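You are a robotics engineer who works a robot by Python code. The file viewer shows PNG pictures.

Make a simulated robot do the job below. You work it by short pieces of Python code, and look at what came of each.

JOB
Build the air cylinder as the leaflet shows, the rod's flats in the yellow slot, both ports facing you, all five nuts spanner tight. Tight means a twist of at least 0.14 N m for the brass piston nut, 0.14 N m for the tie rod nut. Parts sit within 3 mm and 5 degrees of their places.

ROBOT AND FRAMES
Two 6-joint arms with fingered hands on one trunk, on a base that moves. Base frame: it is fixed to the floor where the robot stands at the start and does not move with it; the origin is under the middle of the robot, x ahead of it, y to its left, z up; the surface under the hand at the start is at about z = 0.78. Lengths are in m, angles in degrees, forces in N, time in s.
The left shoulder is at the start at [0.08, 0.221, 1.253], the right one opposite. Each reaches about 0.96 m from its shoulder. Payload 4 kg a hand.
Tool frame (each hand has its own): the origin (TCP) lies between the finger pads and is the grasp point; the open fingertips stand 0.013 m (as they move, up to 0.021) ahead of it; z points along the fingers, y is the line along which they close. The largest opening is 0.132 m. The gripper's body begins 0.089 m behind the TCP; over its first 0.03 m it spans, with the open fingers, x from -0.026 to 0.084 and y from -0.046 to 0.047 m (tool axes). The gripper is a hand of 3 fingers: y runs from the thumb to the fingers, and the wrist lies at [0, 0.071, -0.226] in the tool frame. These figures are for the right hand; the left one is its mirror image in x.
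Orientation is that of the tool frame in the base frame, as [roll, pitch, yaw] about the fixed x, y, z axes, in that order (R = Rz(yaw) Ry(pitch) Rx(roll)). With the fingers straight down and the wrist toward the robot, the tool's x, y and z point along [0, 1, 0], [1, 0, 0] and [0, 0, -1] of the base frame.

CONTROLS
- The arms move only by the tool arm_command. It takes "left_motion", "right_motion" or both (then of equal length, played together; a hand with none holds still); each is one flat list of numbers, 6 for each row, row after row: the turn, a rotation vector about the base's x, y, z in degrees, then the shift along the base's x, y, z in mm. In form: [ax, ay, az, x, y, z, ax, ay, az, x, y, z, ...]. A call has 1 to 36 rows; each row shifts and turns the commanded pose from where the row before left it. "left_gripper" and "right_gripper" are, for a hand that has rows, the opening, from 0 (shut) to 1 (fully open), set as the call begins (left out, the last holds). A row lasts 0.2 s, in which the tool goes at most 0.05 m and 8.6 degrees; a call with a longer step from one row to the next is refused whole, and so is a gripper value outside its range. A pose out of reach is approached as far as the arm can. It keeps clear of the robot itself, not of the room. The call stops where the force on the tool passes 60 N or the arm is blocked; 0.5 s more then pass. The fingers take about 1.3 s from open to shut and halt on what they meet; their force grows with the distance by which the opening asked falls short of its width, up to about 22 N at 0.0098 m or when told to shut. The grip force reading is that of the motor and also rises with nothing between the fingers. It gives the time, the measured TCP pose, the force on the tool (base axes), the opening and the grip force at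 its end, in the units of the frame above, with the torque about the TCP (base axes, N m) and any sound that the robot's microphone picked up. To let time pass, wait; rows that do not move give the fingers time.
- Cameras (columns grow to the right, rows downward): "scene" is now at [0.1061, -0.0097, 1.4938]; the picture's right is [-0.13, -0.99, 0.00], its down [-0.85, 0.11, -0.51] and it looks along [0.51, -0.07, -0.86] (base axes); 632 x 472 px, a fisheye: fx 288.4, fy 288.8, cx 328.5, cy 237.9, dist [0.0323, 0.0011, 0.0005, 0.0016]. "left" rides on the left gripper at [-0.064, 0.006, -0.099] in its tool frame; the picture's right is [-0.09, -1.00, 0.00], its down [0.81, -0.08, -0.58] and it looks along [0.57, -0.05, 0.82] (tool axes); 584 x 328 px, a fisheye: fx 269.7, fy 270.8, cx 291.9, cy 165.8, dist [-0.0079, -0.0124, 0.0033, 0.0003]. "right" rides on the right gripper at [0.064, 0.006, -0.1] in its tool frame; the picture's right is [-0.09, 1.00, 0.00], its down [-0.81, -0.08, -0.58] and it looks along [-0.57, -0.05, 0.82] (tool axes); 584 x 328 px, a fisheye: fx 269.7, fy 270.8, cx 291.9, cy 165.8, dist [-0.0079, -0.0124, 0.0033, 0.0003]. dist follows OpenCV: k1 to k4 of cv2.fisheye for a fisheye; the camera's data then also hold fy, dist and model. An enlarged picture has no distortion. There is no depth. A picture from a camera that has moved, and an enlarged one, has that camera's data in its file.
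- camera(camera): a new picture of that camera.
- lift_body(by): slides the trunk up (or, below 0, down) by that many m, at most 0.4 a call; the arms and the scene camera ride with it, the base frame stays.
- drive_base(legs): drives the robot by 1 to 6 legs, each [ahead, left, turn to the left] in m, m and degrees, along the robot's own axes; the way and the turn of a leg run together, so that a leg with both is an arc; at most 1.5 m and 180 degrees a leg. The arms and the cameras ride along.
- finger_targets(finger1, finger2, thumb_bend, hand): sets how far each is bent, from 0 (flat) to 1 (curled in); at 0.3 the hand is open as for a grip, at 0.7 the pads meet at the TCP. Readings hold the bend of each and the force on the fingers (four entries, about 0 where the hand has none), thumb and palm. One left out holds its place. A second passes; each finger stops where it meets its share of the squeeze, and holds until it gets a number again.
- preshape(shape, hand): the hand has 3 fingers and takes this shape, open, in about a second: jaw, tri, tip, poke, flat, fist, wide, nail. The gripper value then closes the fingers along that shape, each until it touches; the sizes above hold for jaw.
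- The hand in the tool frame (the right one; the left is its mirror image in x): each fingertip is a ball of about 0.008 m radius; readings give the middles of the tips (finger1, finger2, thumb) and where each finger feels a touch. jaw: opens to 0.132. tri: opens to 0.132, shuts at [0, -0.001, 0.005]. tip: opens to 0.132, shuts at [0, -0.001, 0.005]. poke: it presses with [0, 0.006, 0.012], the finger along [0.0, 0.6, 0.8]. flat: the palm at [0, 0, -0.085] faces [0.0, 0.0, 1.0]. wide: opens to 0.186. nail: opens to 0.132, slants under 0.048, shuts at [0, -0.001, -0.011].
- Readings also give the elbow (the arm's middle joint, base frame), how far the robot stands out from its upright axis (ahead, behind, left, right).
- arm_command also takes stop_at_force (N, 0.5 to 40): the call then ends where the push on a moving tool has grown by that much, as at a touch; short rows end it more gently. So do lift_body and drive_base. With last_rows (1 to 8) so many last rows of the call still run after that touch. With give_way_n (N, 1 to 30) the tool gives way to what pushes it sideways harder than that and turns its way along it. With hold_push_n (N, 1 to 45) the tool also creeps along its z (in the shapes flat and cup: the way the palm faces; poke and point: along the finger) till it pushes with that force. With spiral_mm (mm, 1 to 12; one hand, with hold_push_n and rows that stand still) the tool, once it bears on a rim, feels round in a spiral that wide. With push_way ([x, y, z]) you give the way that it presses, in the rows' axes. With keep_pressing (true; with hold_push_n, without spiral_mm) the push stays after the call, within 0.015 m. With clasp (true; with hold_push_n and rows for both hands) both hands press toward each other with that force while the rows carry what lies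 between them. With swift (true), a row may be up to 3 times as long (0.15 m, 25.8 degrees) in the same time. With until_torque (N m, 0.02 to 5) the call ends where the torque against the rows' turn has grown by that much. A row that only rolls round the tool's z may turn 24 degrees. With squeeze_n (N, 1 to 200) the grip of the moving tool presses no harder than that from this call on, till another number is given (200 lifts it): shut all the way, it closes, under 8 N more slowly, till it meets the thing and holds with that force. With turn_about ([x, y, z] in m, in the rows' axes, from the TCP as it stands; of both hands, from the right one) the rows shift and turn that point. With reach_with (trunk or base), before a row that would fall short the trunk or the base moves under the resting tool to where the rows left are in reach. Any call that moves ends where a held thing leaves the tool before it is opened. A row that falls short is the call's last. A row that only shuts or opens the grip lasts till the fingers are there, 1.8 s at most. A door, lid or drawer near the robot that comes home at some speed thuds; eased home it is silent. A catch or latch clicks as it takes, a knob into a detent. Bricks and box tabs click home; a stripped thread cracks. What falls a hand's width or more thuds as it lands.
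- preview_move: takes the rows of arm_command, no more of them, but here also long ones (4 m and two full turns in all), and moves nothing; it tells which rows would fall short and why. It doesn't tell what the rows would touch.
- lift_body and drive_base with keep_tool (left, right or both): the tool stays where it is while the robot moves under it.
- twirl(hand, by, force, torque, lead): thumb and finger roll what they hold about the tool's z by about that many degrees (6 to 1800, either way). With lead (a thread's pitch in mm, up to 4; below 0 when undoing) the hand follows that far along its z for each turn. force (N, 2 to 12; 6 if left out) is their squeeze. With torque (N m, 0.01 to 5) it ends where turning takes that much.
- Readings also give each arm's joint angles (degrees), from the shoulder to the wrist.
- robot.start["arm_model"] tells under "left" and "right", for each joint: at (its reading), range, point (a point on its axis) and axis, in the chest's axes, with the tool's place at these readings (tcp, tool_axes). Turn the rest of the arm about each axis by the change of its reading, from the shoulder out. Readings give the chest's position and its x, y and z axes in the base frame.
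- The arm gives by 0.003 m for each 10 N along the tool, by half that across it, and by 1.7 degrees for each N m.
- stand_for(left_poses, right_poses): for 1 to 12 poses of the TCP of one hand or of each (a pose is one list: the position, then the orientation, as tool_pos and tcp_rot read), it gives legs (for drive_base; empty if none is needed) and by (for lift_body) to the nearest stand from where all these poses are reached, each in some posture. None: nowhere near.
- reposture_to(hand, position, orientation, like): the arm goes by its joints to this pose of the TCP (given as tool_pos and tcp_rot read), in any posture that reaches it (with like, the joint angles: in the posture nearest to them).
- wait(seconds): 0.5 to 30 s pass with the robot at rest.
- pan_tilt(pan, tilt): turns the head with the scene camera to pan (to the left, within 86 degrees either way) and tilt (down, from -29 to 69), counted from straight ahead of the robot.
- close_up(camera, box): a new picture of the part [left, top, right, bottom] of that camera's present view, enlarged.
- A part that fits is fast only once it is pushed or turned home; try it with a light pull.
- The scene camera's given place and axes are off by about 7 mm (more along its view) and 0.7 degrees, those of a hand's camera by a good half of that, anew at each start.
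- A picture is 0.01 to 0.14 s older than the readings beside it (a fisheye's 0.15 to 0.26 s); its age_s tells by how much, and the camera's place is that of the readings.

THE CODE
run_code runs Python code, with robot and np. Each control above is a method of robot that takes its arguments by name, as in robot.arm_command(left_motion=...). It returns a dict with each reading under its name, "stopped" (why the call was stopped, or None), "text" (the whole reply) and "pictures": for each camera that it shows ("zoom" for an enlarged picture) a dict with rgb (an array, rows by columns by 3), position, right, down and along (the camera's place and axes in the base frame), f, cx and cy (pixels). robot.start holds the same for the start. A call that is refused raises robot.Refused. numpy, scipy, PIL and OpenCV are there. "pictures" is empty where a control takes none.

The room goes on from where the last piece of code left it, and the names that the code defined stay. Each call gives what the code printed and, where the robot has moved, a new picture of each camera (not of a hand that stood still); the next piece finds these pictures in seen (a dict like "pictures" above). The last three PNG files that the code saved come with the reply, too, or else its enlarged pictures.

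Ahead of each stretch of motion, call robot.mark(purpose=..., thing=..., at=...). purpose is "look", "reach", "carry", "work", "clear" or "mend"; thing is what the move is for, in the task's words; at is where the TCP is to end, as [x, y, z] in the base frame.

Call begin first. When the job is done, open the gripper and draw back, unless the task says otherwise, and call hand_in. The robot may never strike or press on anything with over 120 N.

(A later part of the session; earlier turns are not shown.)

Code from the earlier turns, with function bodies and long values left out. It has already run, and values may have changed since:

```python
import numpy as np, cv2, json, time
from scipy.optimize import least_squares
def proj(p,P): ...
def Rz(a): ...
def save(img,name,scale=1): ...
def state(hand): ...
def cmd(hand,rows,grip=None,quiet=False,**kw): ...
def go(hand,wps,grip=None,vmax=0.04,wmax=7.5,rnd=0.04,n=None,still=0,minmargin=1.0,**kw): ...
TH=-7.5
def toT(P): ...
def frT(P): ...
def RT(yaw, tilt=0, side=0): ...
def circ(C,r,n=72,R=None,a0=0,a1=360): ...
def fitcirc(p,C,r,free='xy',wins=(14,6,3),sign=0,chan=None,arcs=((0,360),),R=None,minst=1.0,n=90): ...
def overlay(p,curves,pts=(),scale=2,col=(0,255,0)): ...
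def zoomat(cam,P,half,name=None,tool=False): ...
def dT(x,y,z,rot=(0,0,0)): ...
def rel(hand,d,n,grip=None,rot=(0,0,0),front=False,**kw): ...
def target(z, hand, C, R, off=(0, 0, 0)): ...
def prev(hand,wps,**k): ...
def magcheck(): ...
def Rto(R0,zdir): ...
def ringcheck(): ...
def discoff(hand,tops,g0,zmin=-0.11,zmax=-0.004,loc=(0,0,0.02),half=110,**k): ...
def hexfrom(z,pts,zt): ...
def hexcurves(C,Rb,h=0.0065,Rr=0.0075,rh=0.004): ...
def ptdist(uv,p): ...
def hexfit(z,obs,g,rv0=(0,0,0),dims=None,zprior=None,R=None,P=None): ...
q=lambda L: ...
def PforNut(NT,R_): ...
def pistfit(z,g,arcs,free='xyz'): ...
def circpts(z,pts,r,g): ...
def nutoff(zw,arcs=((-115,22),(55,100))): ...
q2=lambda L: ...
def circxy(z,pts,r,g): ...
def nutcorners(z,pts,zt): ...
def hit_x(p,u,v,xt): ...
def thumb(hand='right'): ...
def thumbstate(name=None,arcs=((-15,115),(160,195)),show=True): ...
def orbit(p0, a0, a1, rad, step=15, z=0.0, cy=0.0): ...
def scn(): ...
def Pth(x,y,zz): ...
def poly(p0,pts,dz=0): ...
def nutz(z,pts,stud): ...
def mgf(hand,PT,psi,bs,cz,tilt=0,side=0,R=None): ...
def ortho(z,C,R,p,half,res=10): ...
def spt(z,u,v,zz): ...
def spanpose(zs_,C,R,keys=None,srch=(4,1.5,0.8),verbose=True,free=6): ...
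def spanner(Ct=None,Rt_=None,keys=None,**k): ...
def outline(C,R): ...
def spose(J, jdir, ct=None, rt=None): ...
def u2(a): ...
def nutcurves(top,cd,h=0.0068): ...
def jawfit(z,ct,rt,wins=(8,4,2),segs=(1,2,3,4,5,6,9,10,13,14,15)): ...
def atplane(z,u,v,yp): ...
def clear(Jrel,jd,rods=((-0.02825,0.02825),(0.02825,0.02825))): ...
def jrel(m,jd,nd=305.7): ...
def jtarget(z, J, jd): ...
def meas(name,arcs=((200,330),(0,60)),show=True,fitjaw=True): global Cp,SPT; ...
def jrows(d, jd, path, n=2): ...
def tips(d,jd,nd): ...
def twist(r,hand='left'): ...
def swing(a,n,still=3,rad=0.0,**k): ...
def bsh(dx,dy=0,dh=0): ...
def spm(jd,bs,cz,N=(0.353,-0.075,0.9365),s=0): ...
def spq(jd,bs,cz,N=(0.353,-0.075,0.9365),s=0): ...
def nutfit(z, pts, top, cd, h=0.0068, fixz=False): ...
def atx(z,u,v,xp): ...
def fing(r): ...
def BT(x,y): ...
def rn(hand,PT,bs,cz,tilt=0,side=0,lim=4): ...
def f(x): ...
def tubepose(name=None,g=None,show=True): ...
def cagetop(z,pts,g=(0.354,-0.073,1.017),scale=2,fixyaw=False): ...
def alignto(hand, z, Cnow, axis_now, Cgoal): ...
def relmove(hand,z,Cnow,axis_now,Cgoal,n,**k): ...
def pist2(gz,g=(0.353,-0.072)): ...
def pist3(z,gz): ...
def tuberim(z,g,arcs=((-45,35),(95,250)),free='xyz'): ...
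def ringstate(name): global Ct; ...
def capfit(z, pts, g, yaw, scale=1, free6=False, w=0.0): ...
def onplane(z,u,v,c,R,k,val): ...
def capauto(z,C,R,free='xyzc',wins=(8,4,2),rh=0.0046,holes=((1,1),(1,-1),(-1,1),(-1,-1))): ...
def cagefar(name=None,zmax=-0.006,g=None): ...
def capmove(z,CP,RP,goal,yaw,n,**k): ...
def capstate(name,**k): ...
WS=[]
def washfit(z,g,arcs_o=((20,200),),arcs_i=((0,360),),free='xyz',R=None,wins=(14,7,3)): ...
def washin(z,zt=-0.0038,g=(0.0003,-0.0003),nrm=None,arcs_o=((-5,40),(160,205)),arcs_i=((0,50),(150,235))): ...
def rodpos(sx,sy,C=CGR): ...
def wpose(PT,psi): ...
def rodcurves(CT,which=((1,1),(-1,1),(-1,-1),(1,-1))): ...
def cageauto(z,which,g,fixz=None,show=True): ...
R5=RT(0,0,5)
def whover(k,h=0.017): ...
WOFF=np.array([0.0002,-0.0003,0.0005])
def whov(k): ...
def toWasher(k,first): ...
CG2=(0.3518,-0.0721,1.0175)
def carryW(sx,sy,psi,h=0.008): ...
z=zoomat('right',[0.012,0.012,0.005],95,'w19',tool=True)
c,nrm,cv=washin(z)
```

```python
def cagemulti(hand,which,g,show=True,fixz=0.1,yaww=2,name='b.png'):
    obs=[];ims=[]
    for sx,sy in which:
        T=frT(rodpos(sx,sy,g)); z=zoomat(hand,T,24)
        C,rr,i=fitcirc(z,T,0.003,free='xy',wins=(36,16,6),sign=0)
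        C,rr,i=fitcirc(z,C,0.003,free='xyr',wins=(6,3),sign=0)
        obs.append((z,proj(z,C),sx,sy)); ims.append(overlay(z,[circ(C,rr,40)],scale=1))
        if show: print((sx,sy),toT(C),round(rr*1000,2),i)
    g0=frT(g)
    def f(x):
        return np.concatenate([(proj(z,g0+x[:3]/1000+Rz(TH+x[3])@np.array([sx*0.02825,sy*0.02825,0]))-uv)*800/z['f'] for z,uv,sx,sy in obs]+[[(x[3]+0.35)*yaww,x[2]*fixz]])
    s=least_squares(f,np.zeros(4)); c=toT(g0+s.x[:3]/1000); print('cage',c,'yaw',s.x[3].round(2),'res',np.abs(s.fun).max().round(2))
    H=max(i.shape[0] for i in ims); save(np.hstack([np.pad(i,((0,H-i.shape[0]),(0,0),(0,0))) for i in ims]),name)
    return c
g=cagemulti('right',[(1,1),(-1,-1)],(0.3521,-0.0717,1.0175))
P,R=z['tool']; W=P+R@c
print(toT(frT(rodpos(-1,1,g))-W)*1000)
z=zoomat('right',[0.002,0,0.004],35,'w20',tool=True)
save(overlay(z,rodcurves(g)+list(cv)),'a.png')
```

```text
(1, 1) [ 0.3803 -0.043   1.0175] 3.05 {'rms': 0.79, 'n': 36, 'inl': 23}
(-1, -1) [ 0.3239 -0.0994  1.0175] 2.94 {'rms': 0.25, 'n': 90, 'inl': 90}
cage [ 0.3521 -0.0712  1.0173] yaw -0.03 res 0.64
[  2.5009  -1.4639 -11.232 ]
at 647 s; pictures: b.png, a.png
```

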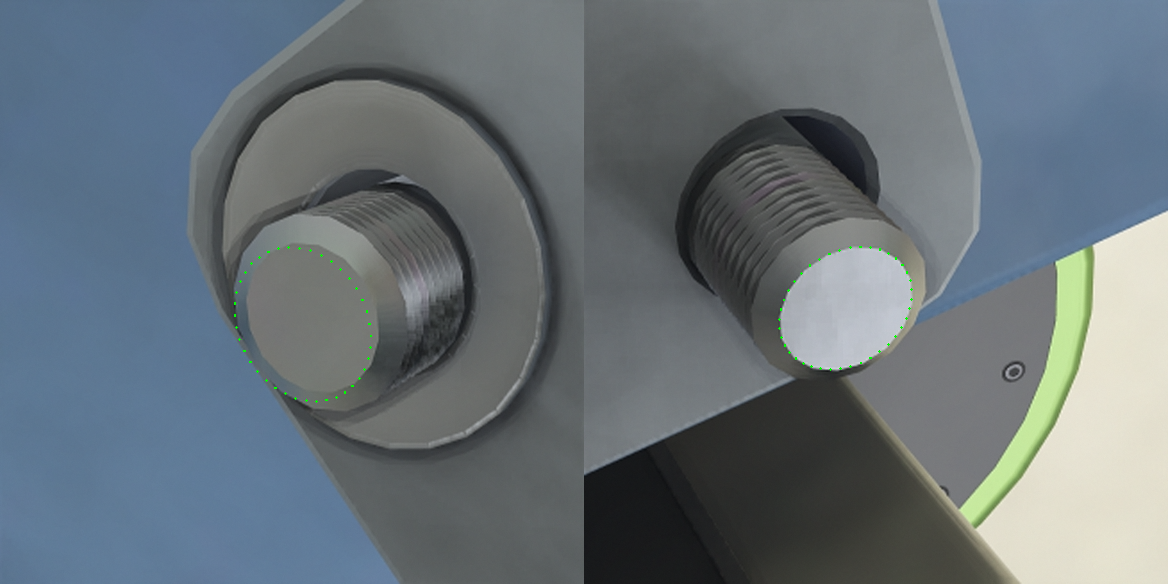

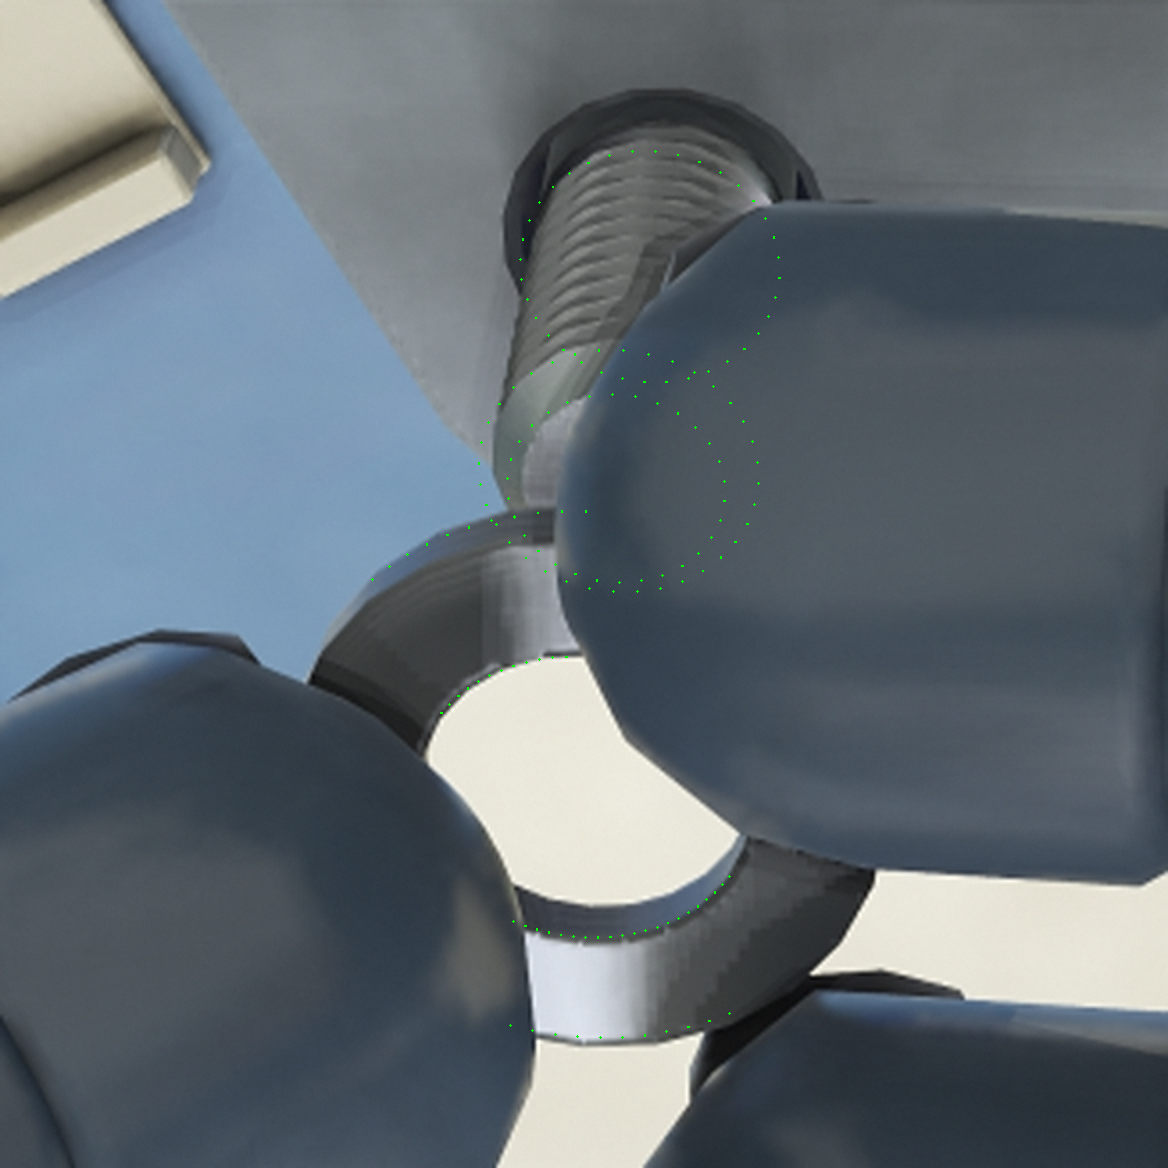

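```python
r=rel('right',frT([0.0024,-0.0017,-0.0070]),4,front=True)
g=cagemulti('right',[(1,1),(-1,-1)],(0.3521,-0.0715,1.0173))
z=zoomat('right',[0.002,0,0.002],30,'w21',tool=True)
c,nrm,cv=washin(z)
P,R=z['tool']; W=P+R@c
print(toT(frT(rodpos(-1,1,g))-W)*1000)
save(overlay(z,rodcurves(g)+list(cv)),'a.png')
```

```text
t 647.9 stopped: None | right pos [0.3185, -0.0867, 1.0161] rot [-175.1, 0.3, -32.6] F [0.5, 0.3, -0.8] M [-0.03, 0.0, -0.01] open 0.0016 grip 3.5 ff [3.4, 2.8, 0.0, 0.1, 2.7, 0.0] q [-50.6, -24.8, 0.0, 125.0, 12.0, -56.8, 163.4]
   > right_touch: [[0.0067, 0.003, -0.003], [-0.0079, 0.0025, -0.0041], [0.0004, -0.0061, -0.002]]
   > right joints allow a turn about the tool's z of: [0.0, -90.0]
   > stops so far: 1
(1, 1) [ 0.3818 -0.0433  1.0173] 3.03 {'rms': 1.28, 'n': 23, 'inl': 11}
(-1, -1) [ 0.3246 -0.0982  1.0173] 2.93 {'rms': 0.29, 'n': 90, 'inl': 88}
cage [ 0.353  -0.0706  1.0165] yaw -1.14 res 1.59
washer in tool [ 0.08 -0.44 -3.79] {'med': 1.27, 'n': 33, 'inl': 14}
[ 0.7253 -0.4701 -3.8151]
at 648 s; pictures: scene, right, b.png, a.png
```

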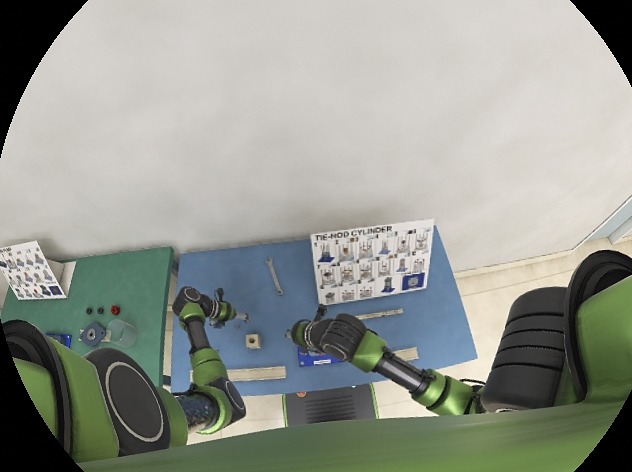

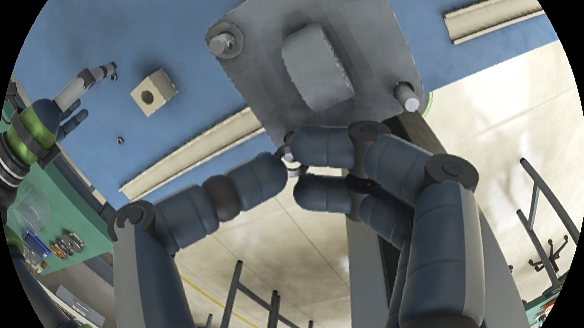

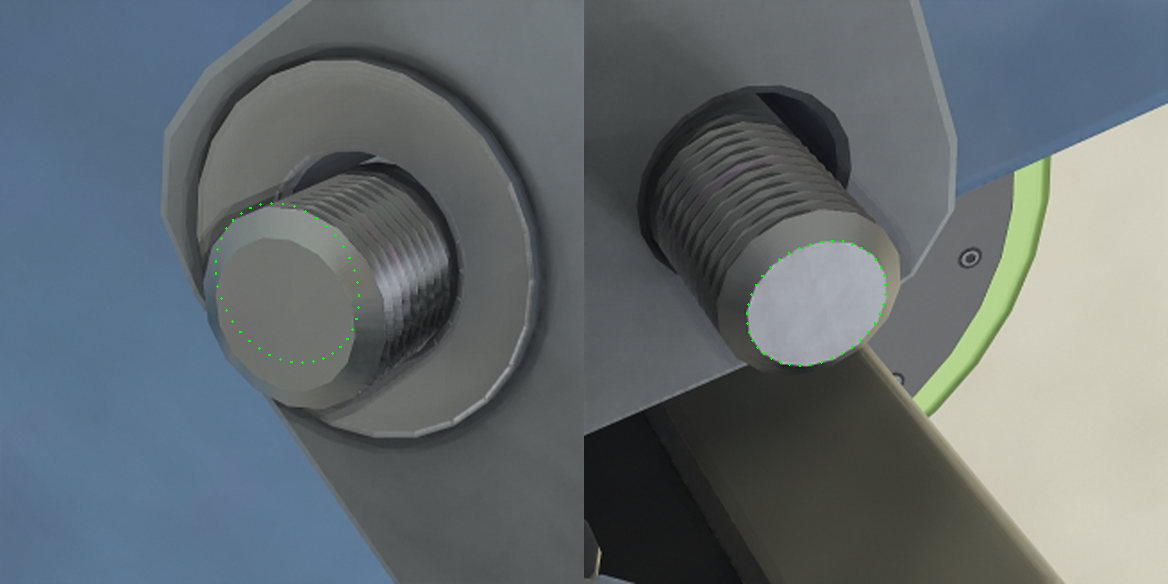

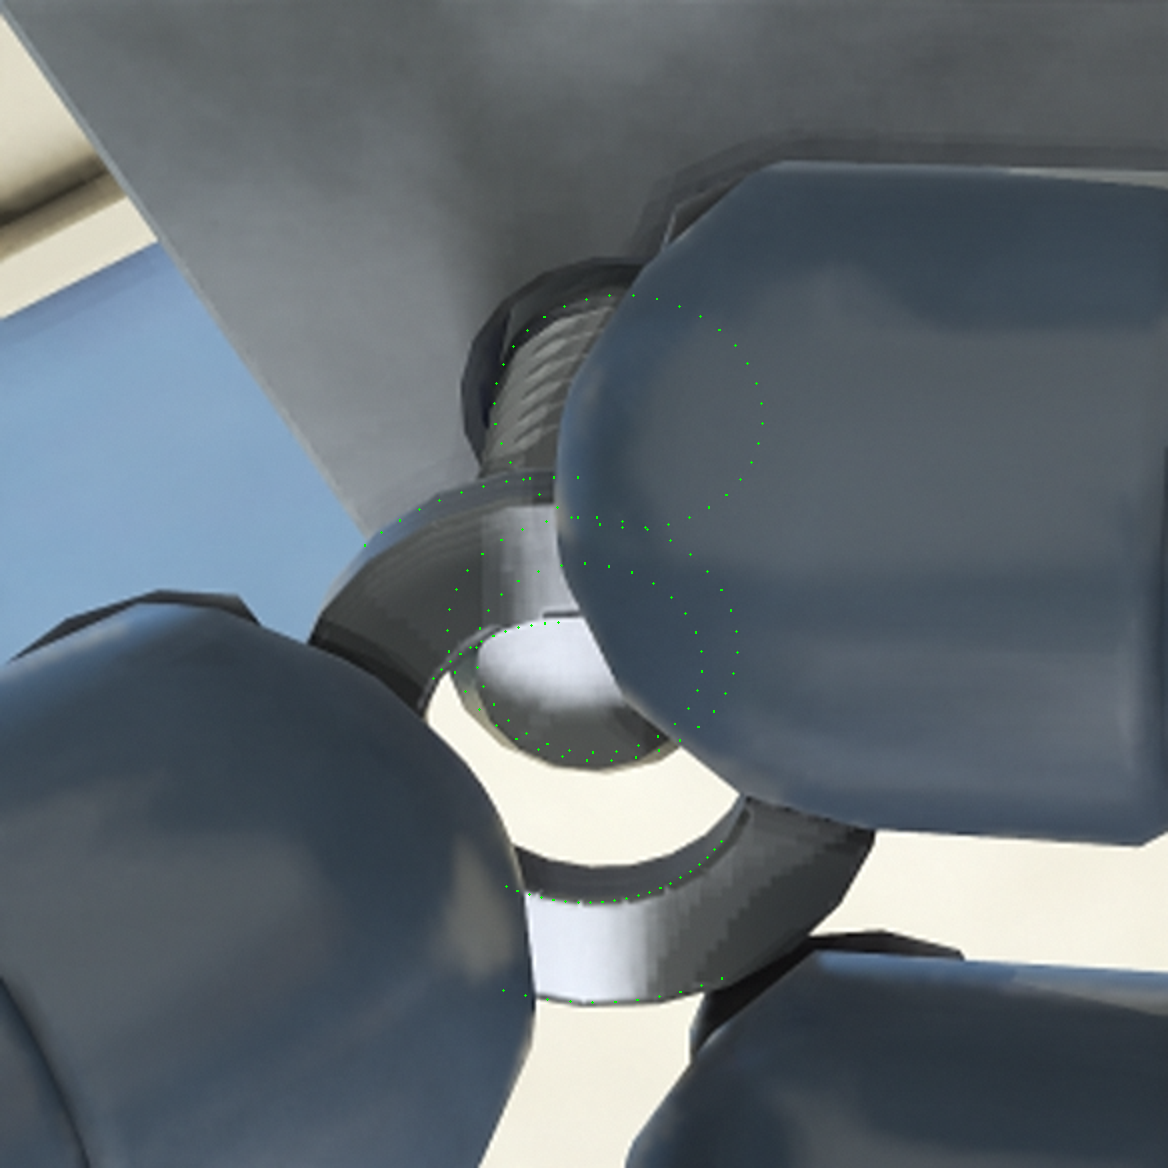

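```python
rows=dT(0.5,-0.3,-0.7)+dT(0,0,-1.0)*3+dT(0,0,-0.7)
r=cmd('right',rows,stop_at_force=2.0)
z=zoomat('right',[0,0,-0.003],25,'w22',tool=True)
save(z['rgb'],'a.png',2)
```

```text
t 649.4 stopped: None | right pos [0.3183, -0.0874, 1.0123] rot [-175.1, 0.3, -32.6] F [-0.5, 0.5, 0.9] M [-0.02, 0.0, -0.03] open 0.0014 grip 3.1 ff [3.1, 3.5, 0.0, 0.0, 2.9, 0.0] q [-50.5, -24.8, 0.0, 124.2, 12.2, -56.1, 163.1]
   > right_touch: [[0.007, 0.0021, -0.0034], [-0.007, 0.003, -0.0046], [0.0009, -0.0075, -0.0016]]
   > right joints allow a turn about the tool's z of: [0.0, -90.0]
   > stops so far: 1
at 649 s; pictures: scene, right, a.png
```

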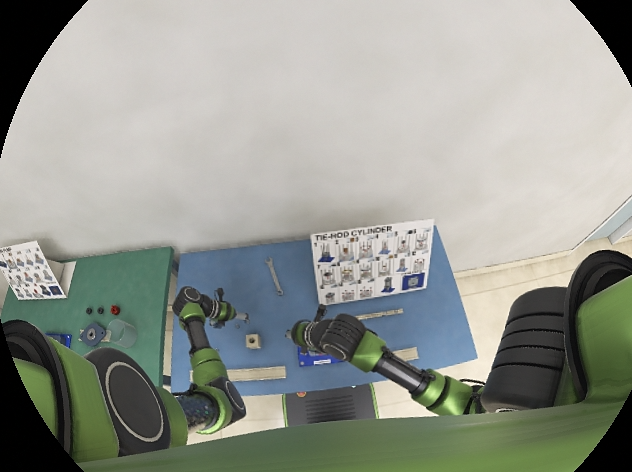

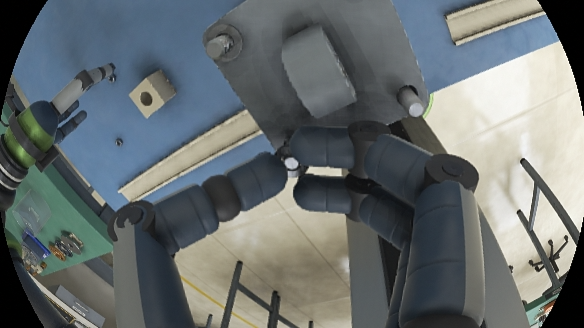

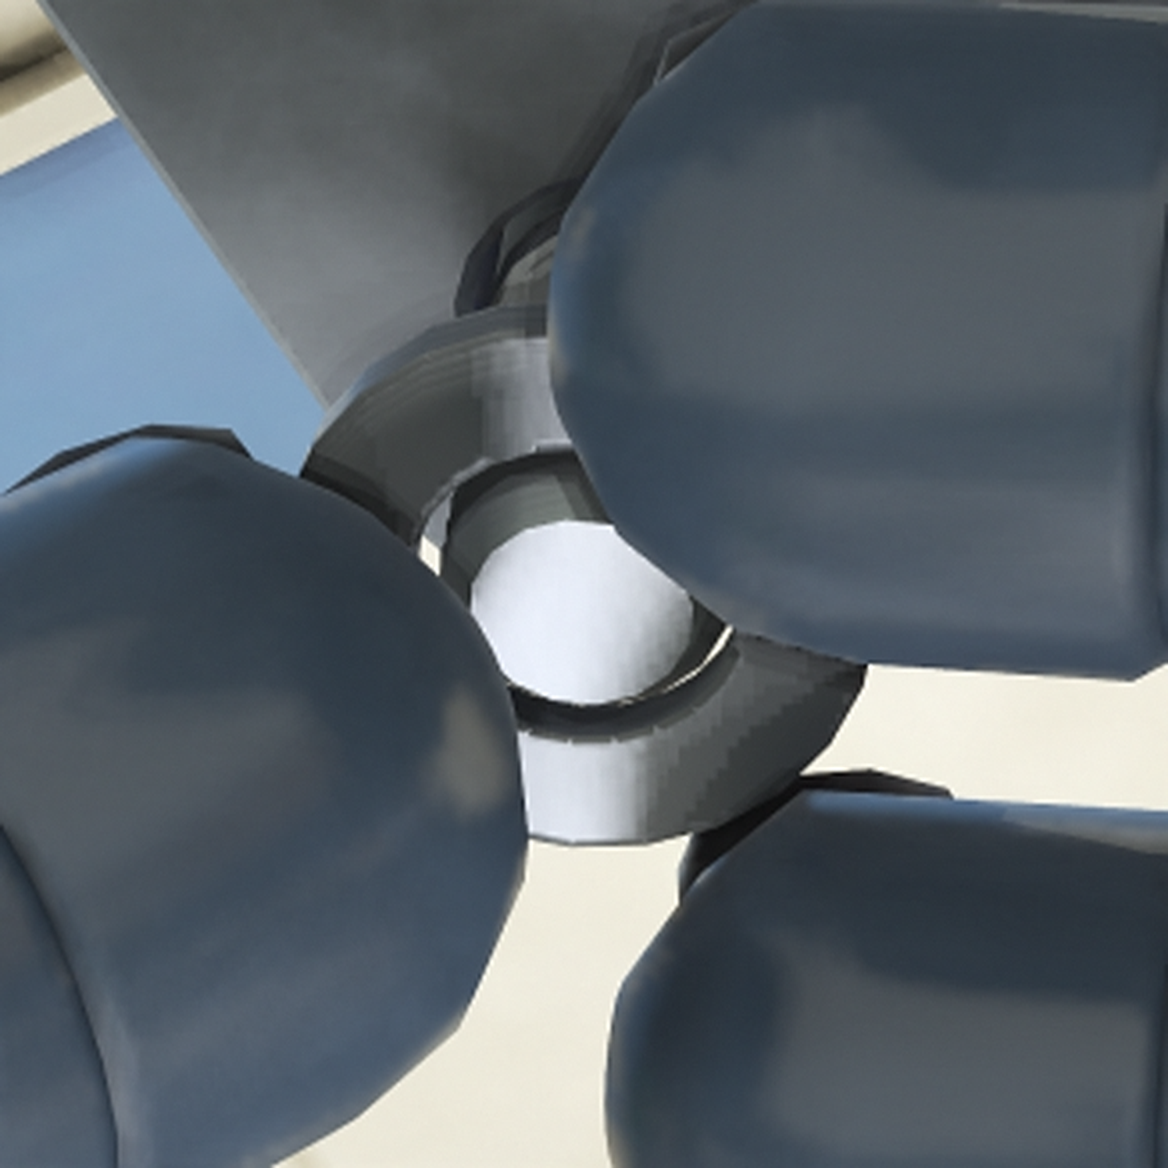

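```python
def dropW():
    P0=state('right')[0]
    robot.mark(purpose='clear',thing='washer',at=[float(x) for x in P0+[0,0,0.03]])
    r=cmd('right',dT(0,0,-0.5)+dT(0,0,0)*2+dT(0,0,2)+dT(0,0,4)+dT(0,0,6)+dT(0,0,6),grip=0.10,squeeze_n=200)
    z=zoomat('right',[-0.0,0.0,0.02],50,'wd',tool=True); save(z['rgb'],'b.png',1); return r
r=dropW()
P0,R0=state('right')
r=toWasher(2,[(P0+frT([0.0,-0.005,0.03]),None),(frT([0.41,-0.25,1.055]),RT(-10,0,5))])
z=zoomat('right',[0,0,0.012],45,'w23',tool=True)
C,Rb,cv=washfit(z,np.array([WS[2][0],WS[2][1],0.789]))
save(overlay(z,cv),'a.png')
```

```text
t 651.7 stopped: None | right pos [0.3166, -0.0869, 1.0302] rot [-175.0, 0.3, -32.6] F [-0.8, 0.5, 0.2] M [0.0, 0.01, 0.0] open 0.0134 grip 0.1 ff [0.0, 0.0, 0.1, 0.1, 0.1, 0.0] q [-50.5, -24.7, 0.0, 127.1, 11.9, -58.8, 163.9]
   > right joints allow a turn about the tool's z of: [0.0, -90.0]
   > stops so far: 1
((np.float64(8.4), np.float64(13.2), array([ 22.,  -4.,   0.,  71.,  41., -88.,  59.])), 14, 'every row is in reach')
t 654.9 stopped: None | right pos [0.3961, -0.3784, 0.805] rot [-175.0, 0.0, -7.6] F [0.1, 0.2, 0.1] M [0.0, -0.02, 0.02] open 0.0134 grip 0.0 ff [0.0, 0.1, 0.0, 0.0, 0.0, 0.0] q [21.9, -3.8, 0.0, 70.8, 41.1, -87.8, 59.0]
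   > right joints allow a turn about the tool's z of: [90.0, -250.0]
   > stops so far: 1
washer [ 0.4409 -0.3229  0.7892] in tool [ 2.3  1.8 15.6] normal in tool [-0.001 -0.084 -0.996] {'med': 0.64, 'n': 118, 'inl': 76}
at 655 s; pictures: scene, right, b.png, a.png
```

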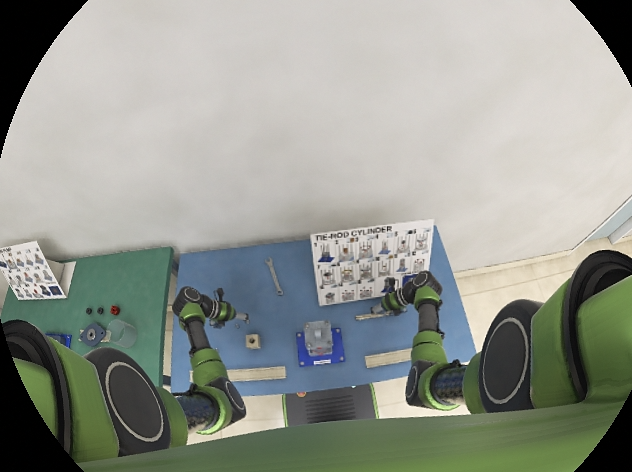

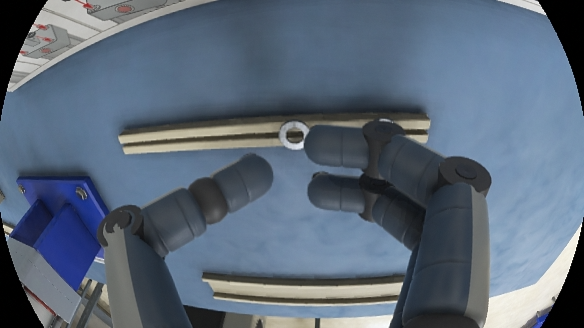

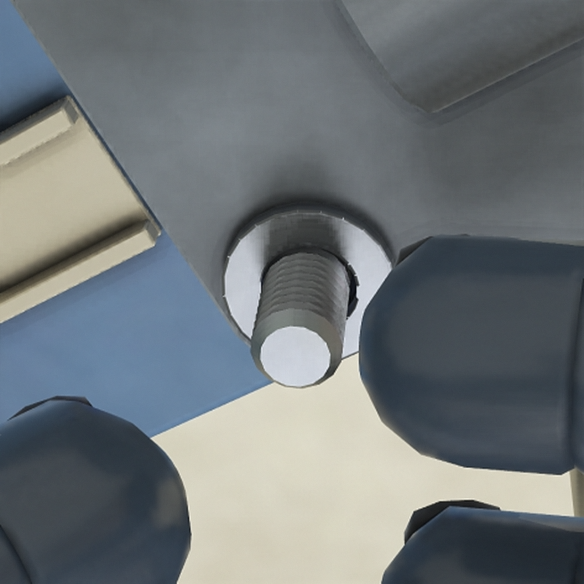

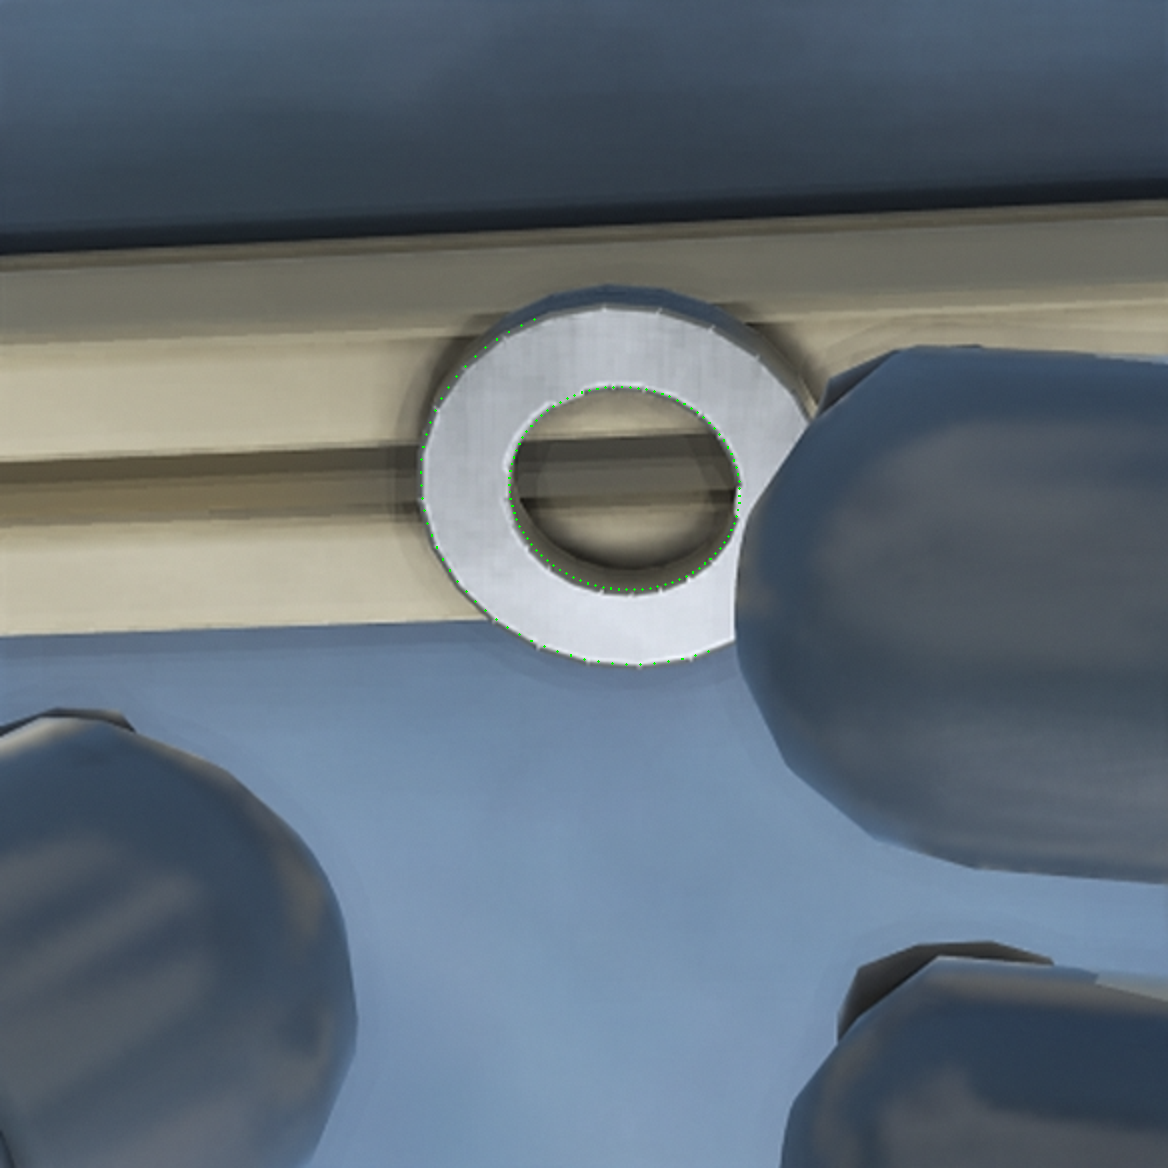

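```python
def nearW(z,C):
    Pg=target(z,'right',C,R5,WOFF+[-0.0007,0,0.0005])
    r=rel('right',Pg-state('right')[0],6,grip=0.065,front=True)
    z=zoomat('right',[0,0,0.0],35,'w15',tool=True)
    C,Rb,cv=washfit(z,C,arcs_o=((10,60),(150,205)),arcs_i=((0,235),))
    save(overlay(z,cv),'a.png'); P,R=z['tool']; return z,C,R.T@(C-P)
z,C,ct=nearW(z,C)
```

```text
t 656.5 stopped: None | right pos [0.3994, -0.3791, 0.7896] rot [-175.0, 0.0, -7.6] F [0.4, 0.0, 0.5] M [-0.01, 0.03, 0.03] open 0.0082 grip 0.1 ff [0.0, 0.0, 0.1, 0.0, 0.0, 0.1] q [21.7, -1.9, 0.0, 66.0, 41.3, -85.5, 57.1]
   > right joints allow a turn about the tool's z of: [90.0, -250.0]
   > stops so far: 1
washer [ 0.4409 -0.3228  0.7897] in tool [-1.4 -0.1  0.9] normal in tool [-0.001 -0.085 -0.996] {'med': 0.42, 'n': 64, 'inl': 50}
at 656 s; pictures: scene, right, a.png
```

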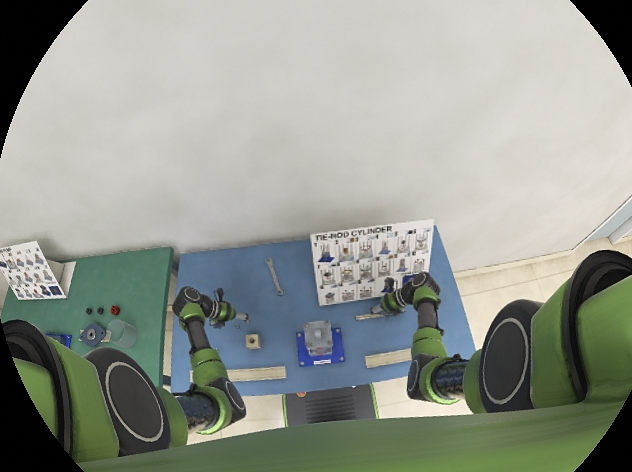

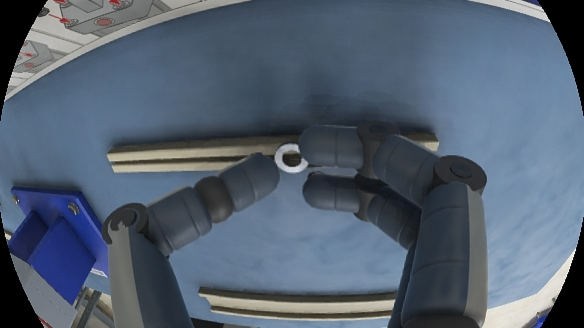

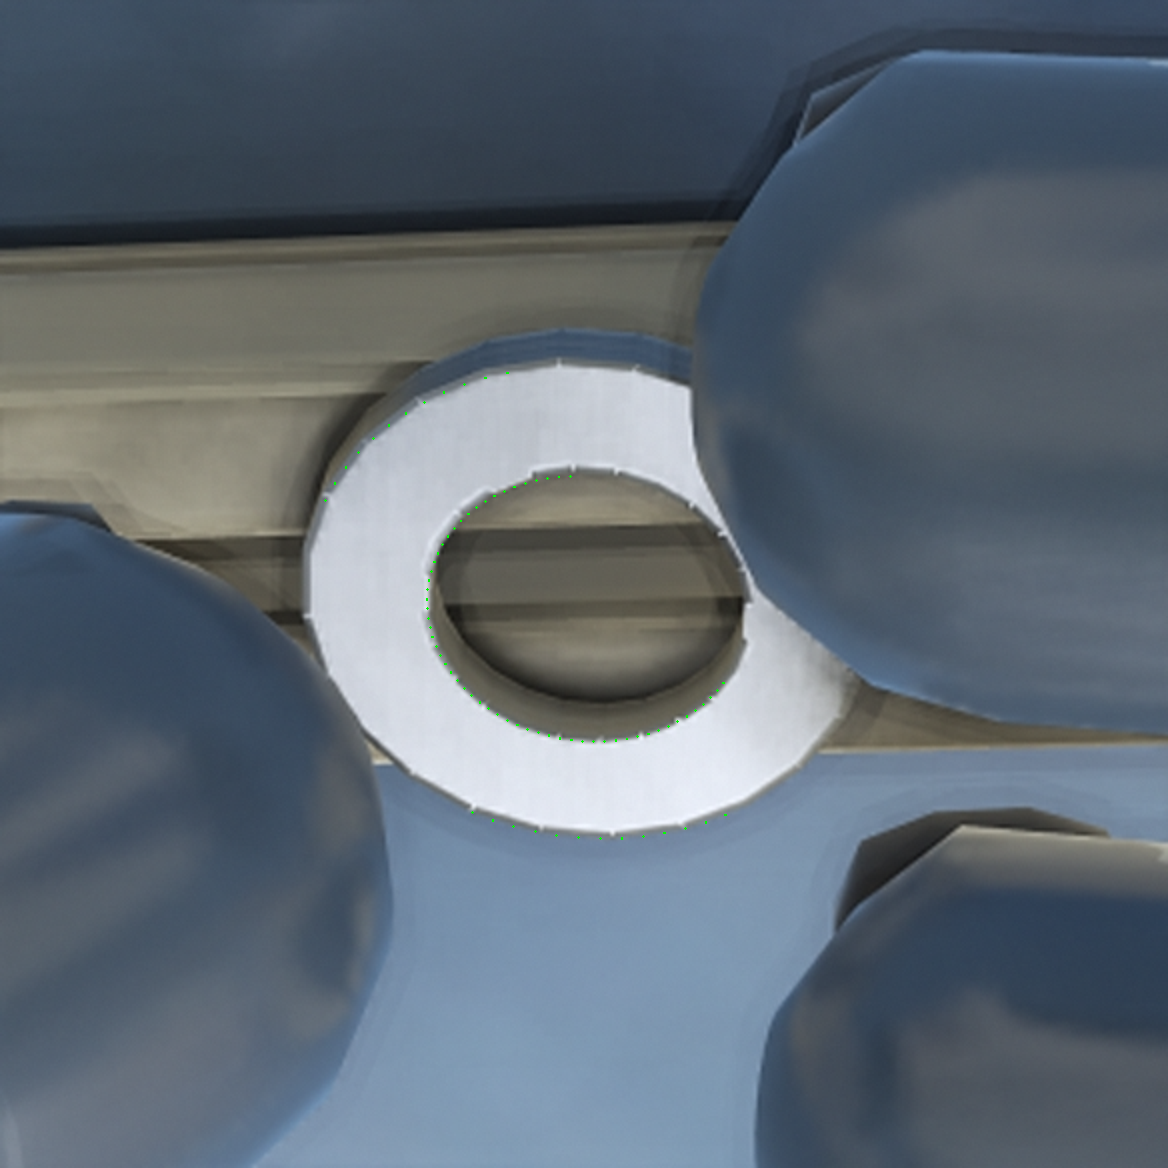

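```python
def settleW(dx,dy=0):
    r=cmd('right',dT(dx,dy,-0.4)+dT(0,0,-1.0)+dT(0,0,0)*4,hold_push_n=2.5)
    z=zoomat('right',[0,0,-0.003],35,'w16',tool=True); P,R=z['tool']
    C,Rb,cv=washfit(z,P+R@np.array([0,-0.0003,-0.0035]),arcs_o=((-20,60),(140,230)),arcs_i=((0,360),))
    save(overlay(z,cv),'a.png'); return r,R.T@(C-P)
r,ct=settleW(-1.5)
```

```text
t 657.8 stopped: None | right pos [0.3973, -0.3791, 0.7852] rot [-175.0, 0.0, -7.6] F [0.6, 0.0, 3.0] M [-0.03, -0.02, 0.02] open 0.0083 grip 0.1 ff [2.0, 0.0, 0.0, 0.0, 0.6, 0.0] q [21.8, -1.7, 0.0, 65.0, 41.3, -84.9, 56.5]
   > left_mean force: [-0.07, -0.06, -0.02]
   > right_mean force: [0.03, -0.28, 1.49]
   > right_touch: [[0.0073, 0.0154, -0.0043], -, [-0.0026, -0.0114, -0.0013]]
   > right joints allow a turn about the tool's z of: [90.0, -250.0]
   > stops so far: 1
washer [ 0.4403 -0.3227  0.7893] in tool [-0.2 -0.6 -3. ] normal in tool [-0.001 -0.084 -0.996] {'med': 0.38, 'n': 71, 'inl': 63}
at 658 s; pictures: scene, right, a.png
```

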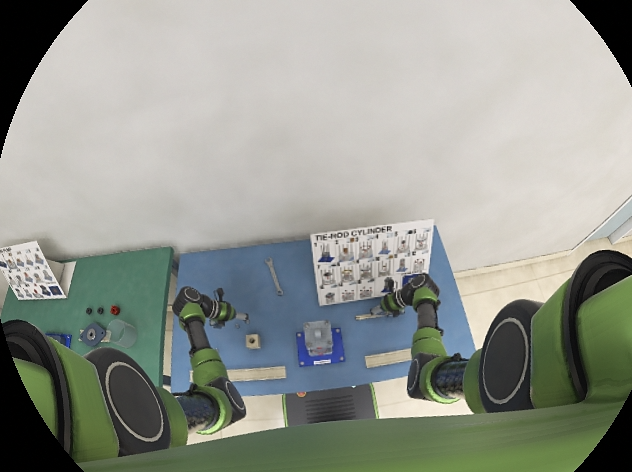

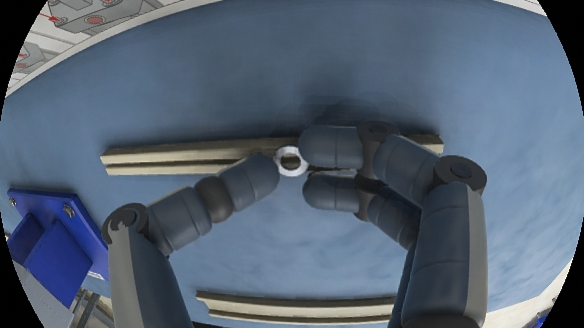

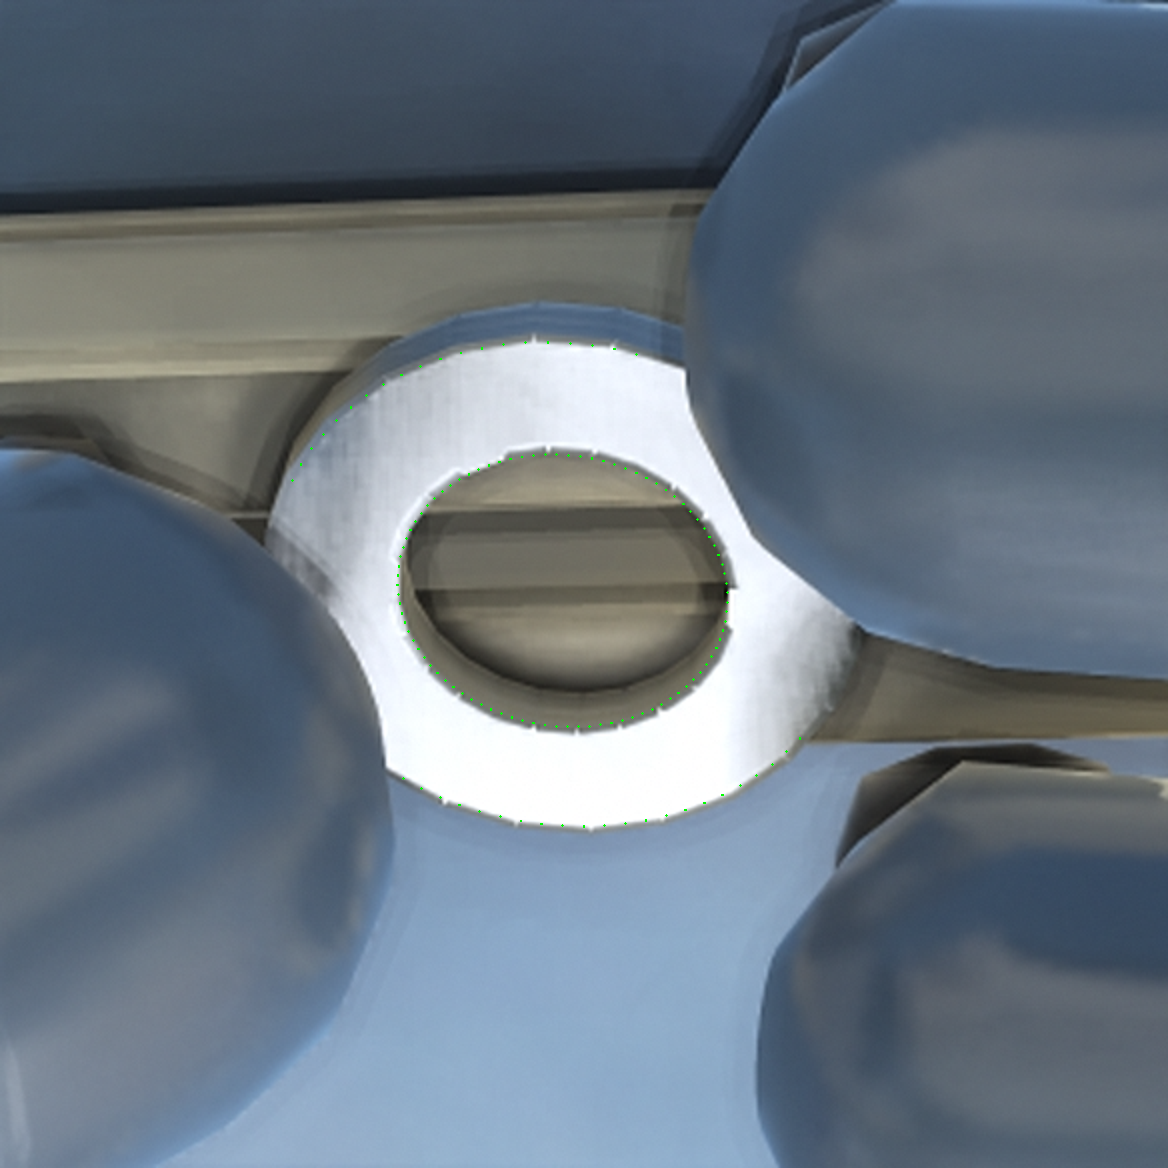

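```python
def pinchW(sx,sy,psi):
    r=cmd('right',dT(0,0,0)*6,grip=0,squeeze_n=3,hold_push_n=2.5)
    if min(r['right_finger forces'][0],r['right_finger forces'][1],r['right_finger forces'][4])>1:
        robot.mark(purpose='carry',thing='washer',at=[float(x) for x in wpose(rodpos(sx,sy),psi)[0]])
        r=cmd('right',dT(0,0,1.5)*2+dT(0,0,3)*2+dT(0,0,5)*2)
    z=zoomat('right',[0,0,-0.003],35,'w18',tool=True)
    c,nrm,cv=washin(z)
    save(overlay(z,cv),'a.png'); return c
c=pinchW(1,-1,-10)
```

```text
t 659.2 stopped: None | right pos [0.3973, -0.3789, 0.7853] rot [-175.0, 0.0, -7.6] F [0.4, -0.3, 2.0] M [0.02, 0.02, -0.01] open 0.0021 grip 3.1 ff [2.6, 3.2, 0.0, 0.1, 3.8, 0.0] q [21.8, -1.7, 0.0, 65.0, 41.3, -84.9, 56.5]
   > left_mean force: [0.01, 0.14, 0.02]
   > right_mean force: [-0.34, -0.29, 2.69]
   > right_touch: [[0.0065, 0.0029, -0.0043], [-0.0069, 0.0025, -0.0028], [0.0004, -0.0073, -0.0018]]
   > right joints allow a turn about the tool's z of: [90.0, -250.0]
   > stops so far: 1
t 660.8 stopped: None | right pos [0.3979, -0.3795, 0.8048] rot [-175.0, 0.0, -7.6] F [-0.8, 0.3, 0.8] M [-0.02, -0.01, -0.01] open 0.002 grip 2.8 ff [2.4, 3.0, 0.0, 0.1, 2.3, 0.1] q [21.9, -3.4, 0.0, 70.4, 41.1, -87.7, 58.9]
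   > right_touch: [[0.007, 0.0032, -0.0034], [-0.0067, 0.0029, -0.0037], [0.0003, -0.0069, -0.0015]]
   > right joints allow a turn about the tool's z of: [90.0, -250.0]
   > stops so far: 1
washer in tool [-0.14 -0.21 -3.81] {'med': 0.62, 'n': 40, 'inl': 24}
at 661 s; pictures: scene, right, a.png
```

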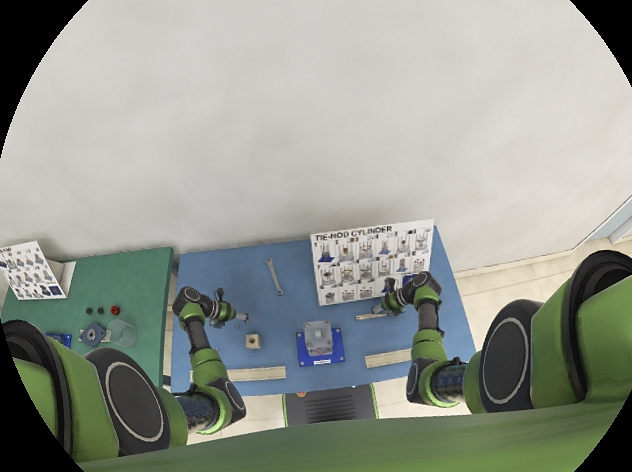

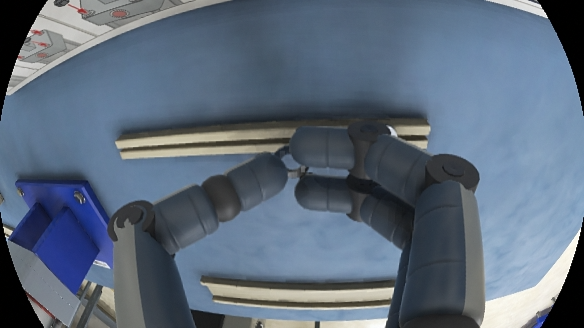

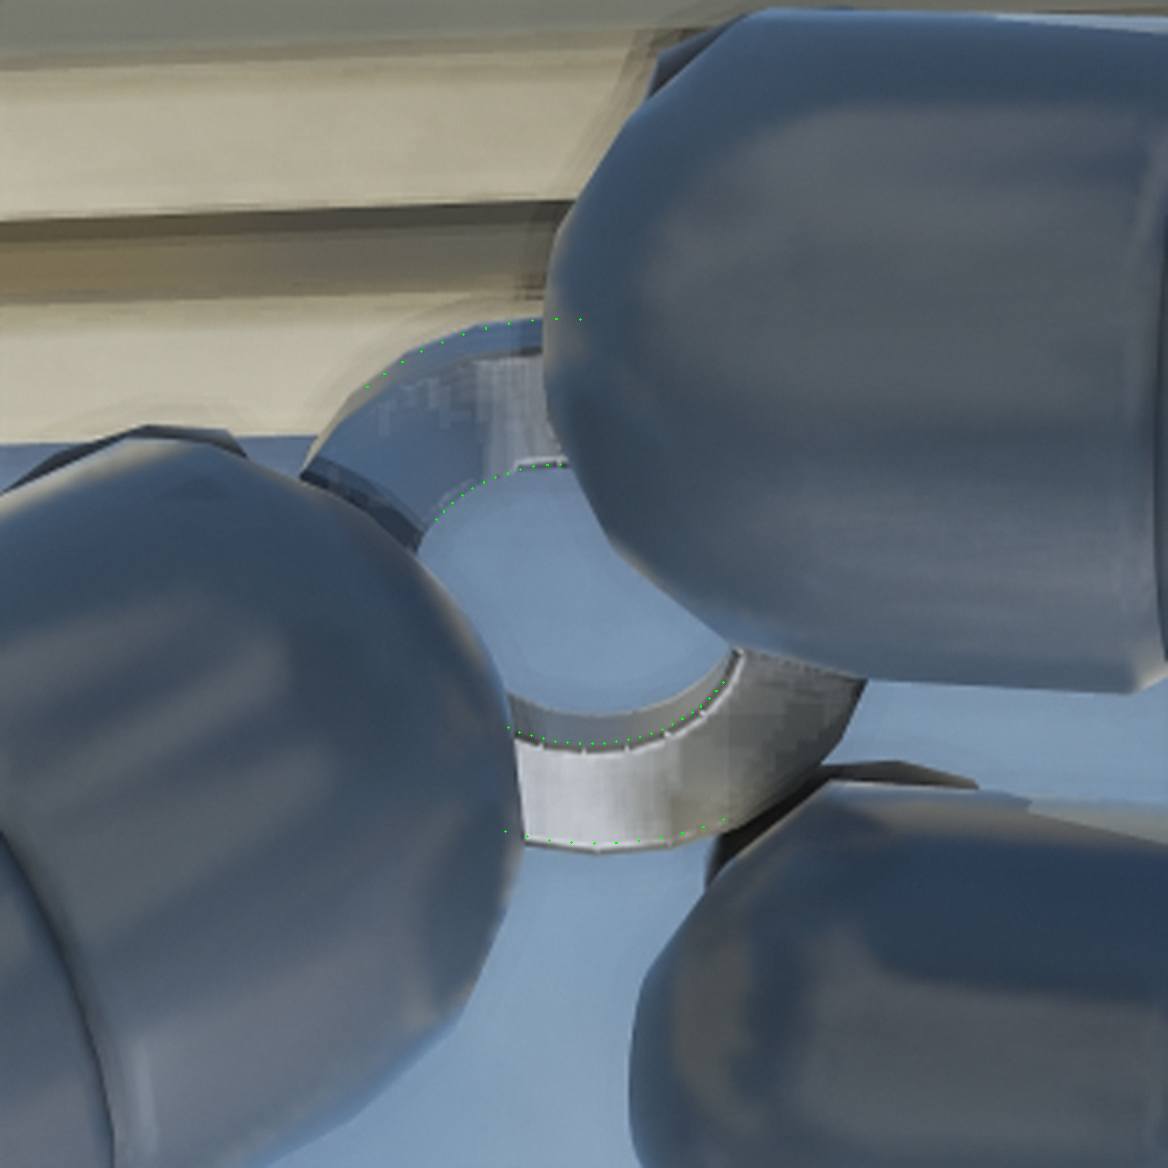

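```python
wt=np.array([-0.0002,-0.0002,-0.0038])
r=carryW(1,-1,-10,h=0.006)
z=zoomat('right',[-0.008,-0.012,0.005],95,'w19',tool=True)
c,nrm,cv=washin(z)
save(overlay(z,rodcurves(CG2)+list(cv)),'a.png')
```

```text
((np.float64(9.4), np.float64(6.6), array([-26., -21.,   0., 123.,  36., -75., 126.])), 18, 'every row is in reach')
t 665.0 stopped: None | right pos [0.3641, -0.1486, 1.0199] rot [-175.1, -0.1, -17.4] F [0.3, -0.8, 0.2] M [0.02, 0.02, 0.0] open 0.002 grip 2.8 ff [2.2, 2.3, 0.0, 0.0, 2.1, 0.1] q [-26.7, -21.5, 0.0, 123.4, 35.9, -74.5, 125.4]
   > right_touch: [[0.0076, 0.0031, -0.0041], [-0.0068, 0.0023, -0.0039], [-0.0002, -0.0075, -0.0016]]
   > right joints allow a turn about the tool's z of: [30.0, -60.0]
   > stops so far: 1
washer in tool [-0.35 -0.26 -3.8 ] {'med': 0.41, 'n': 48, 'inl': 32}
at 665 s; pictures: scene, right, a.png
```

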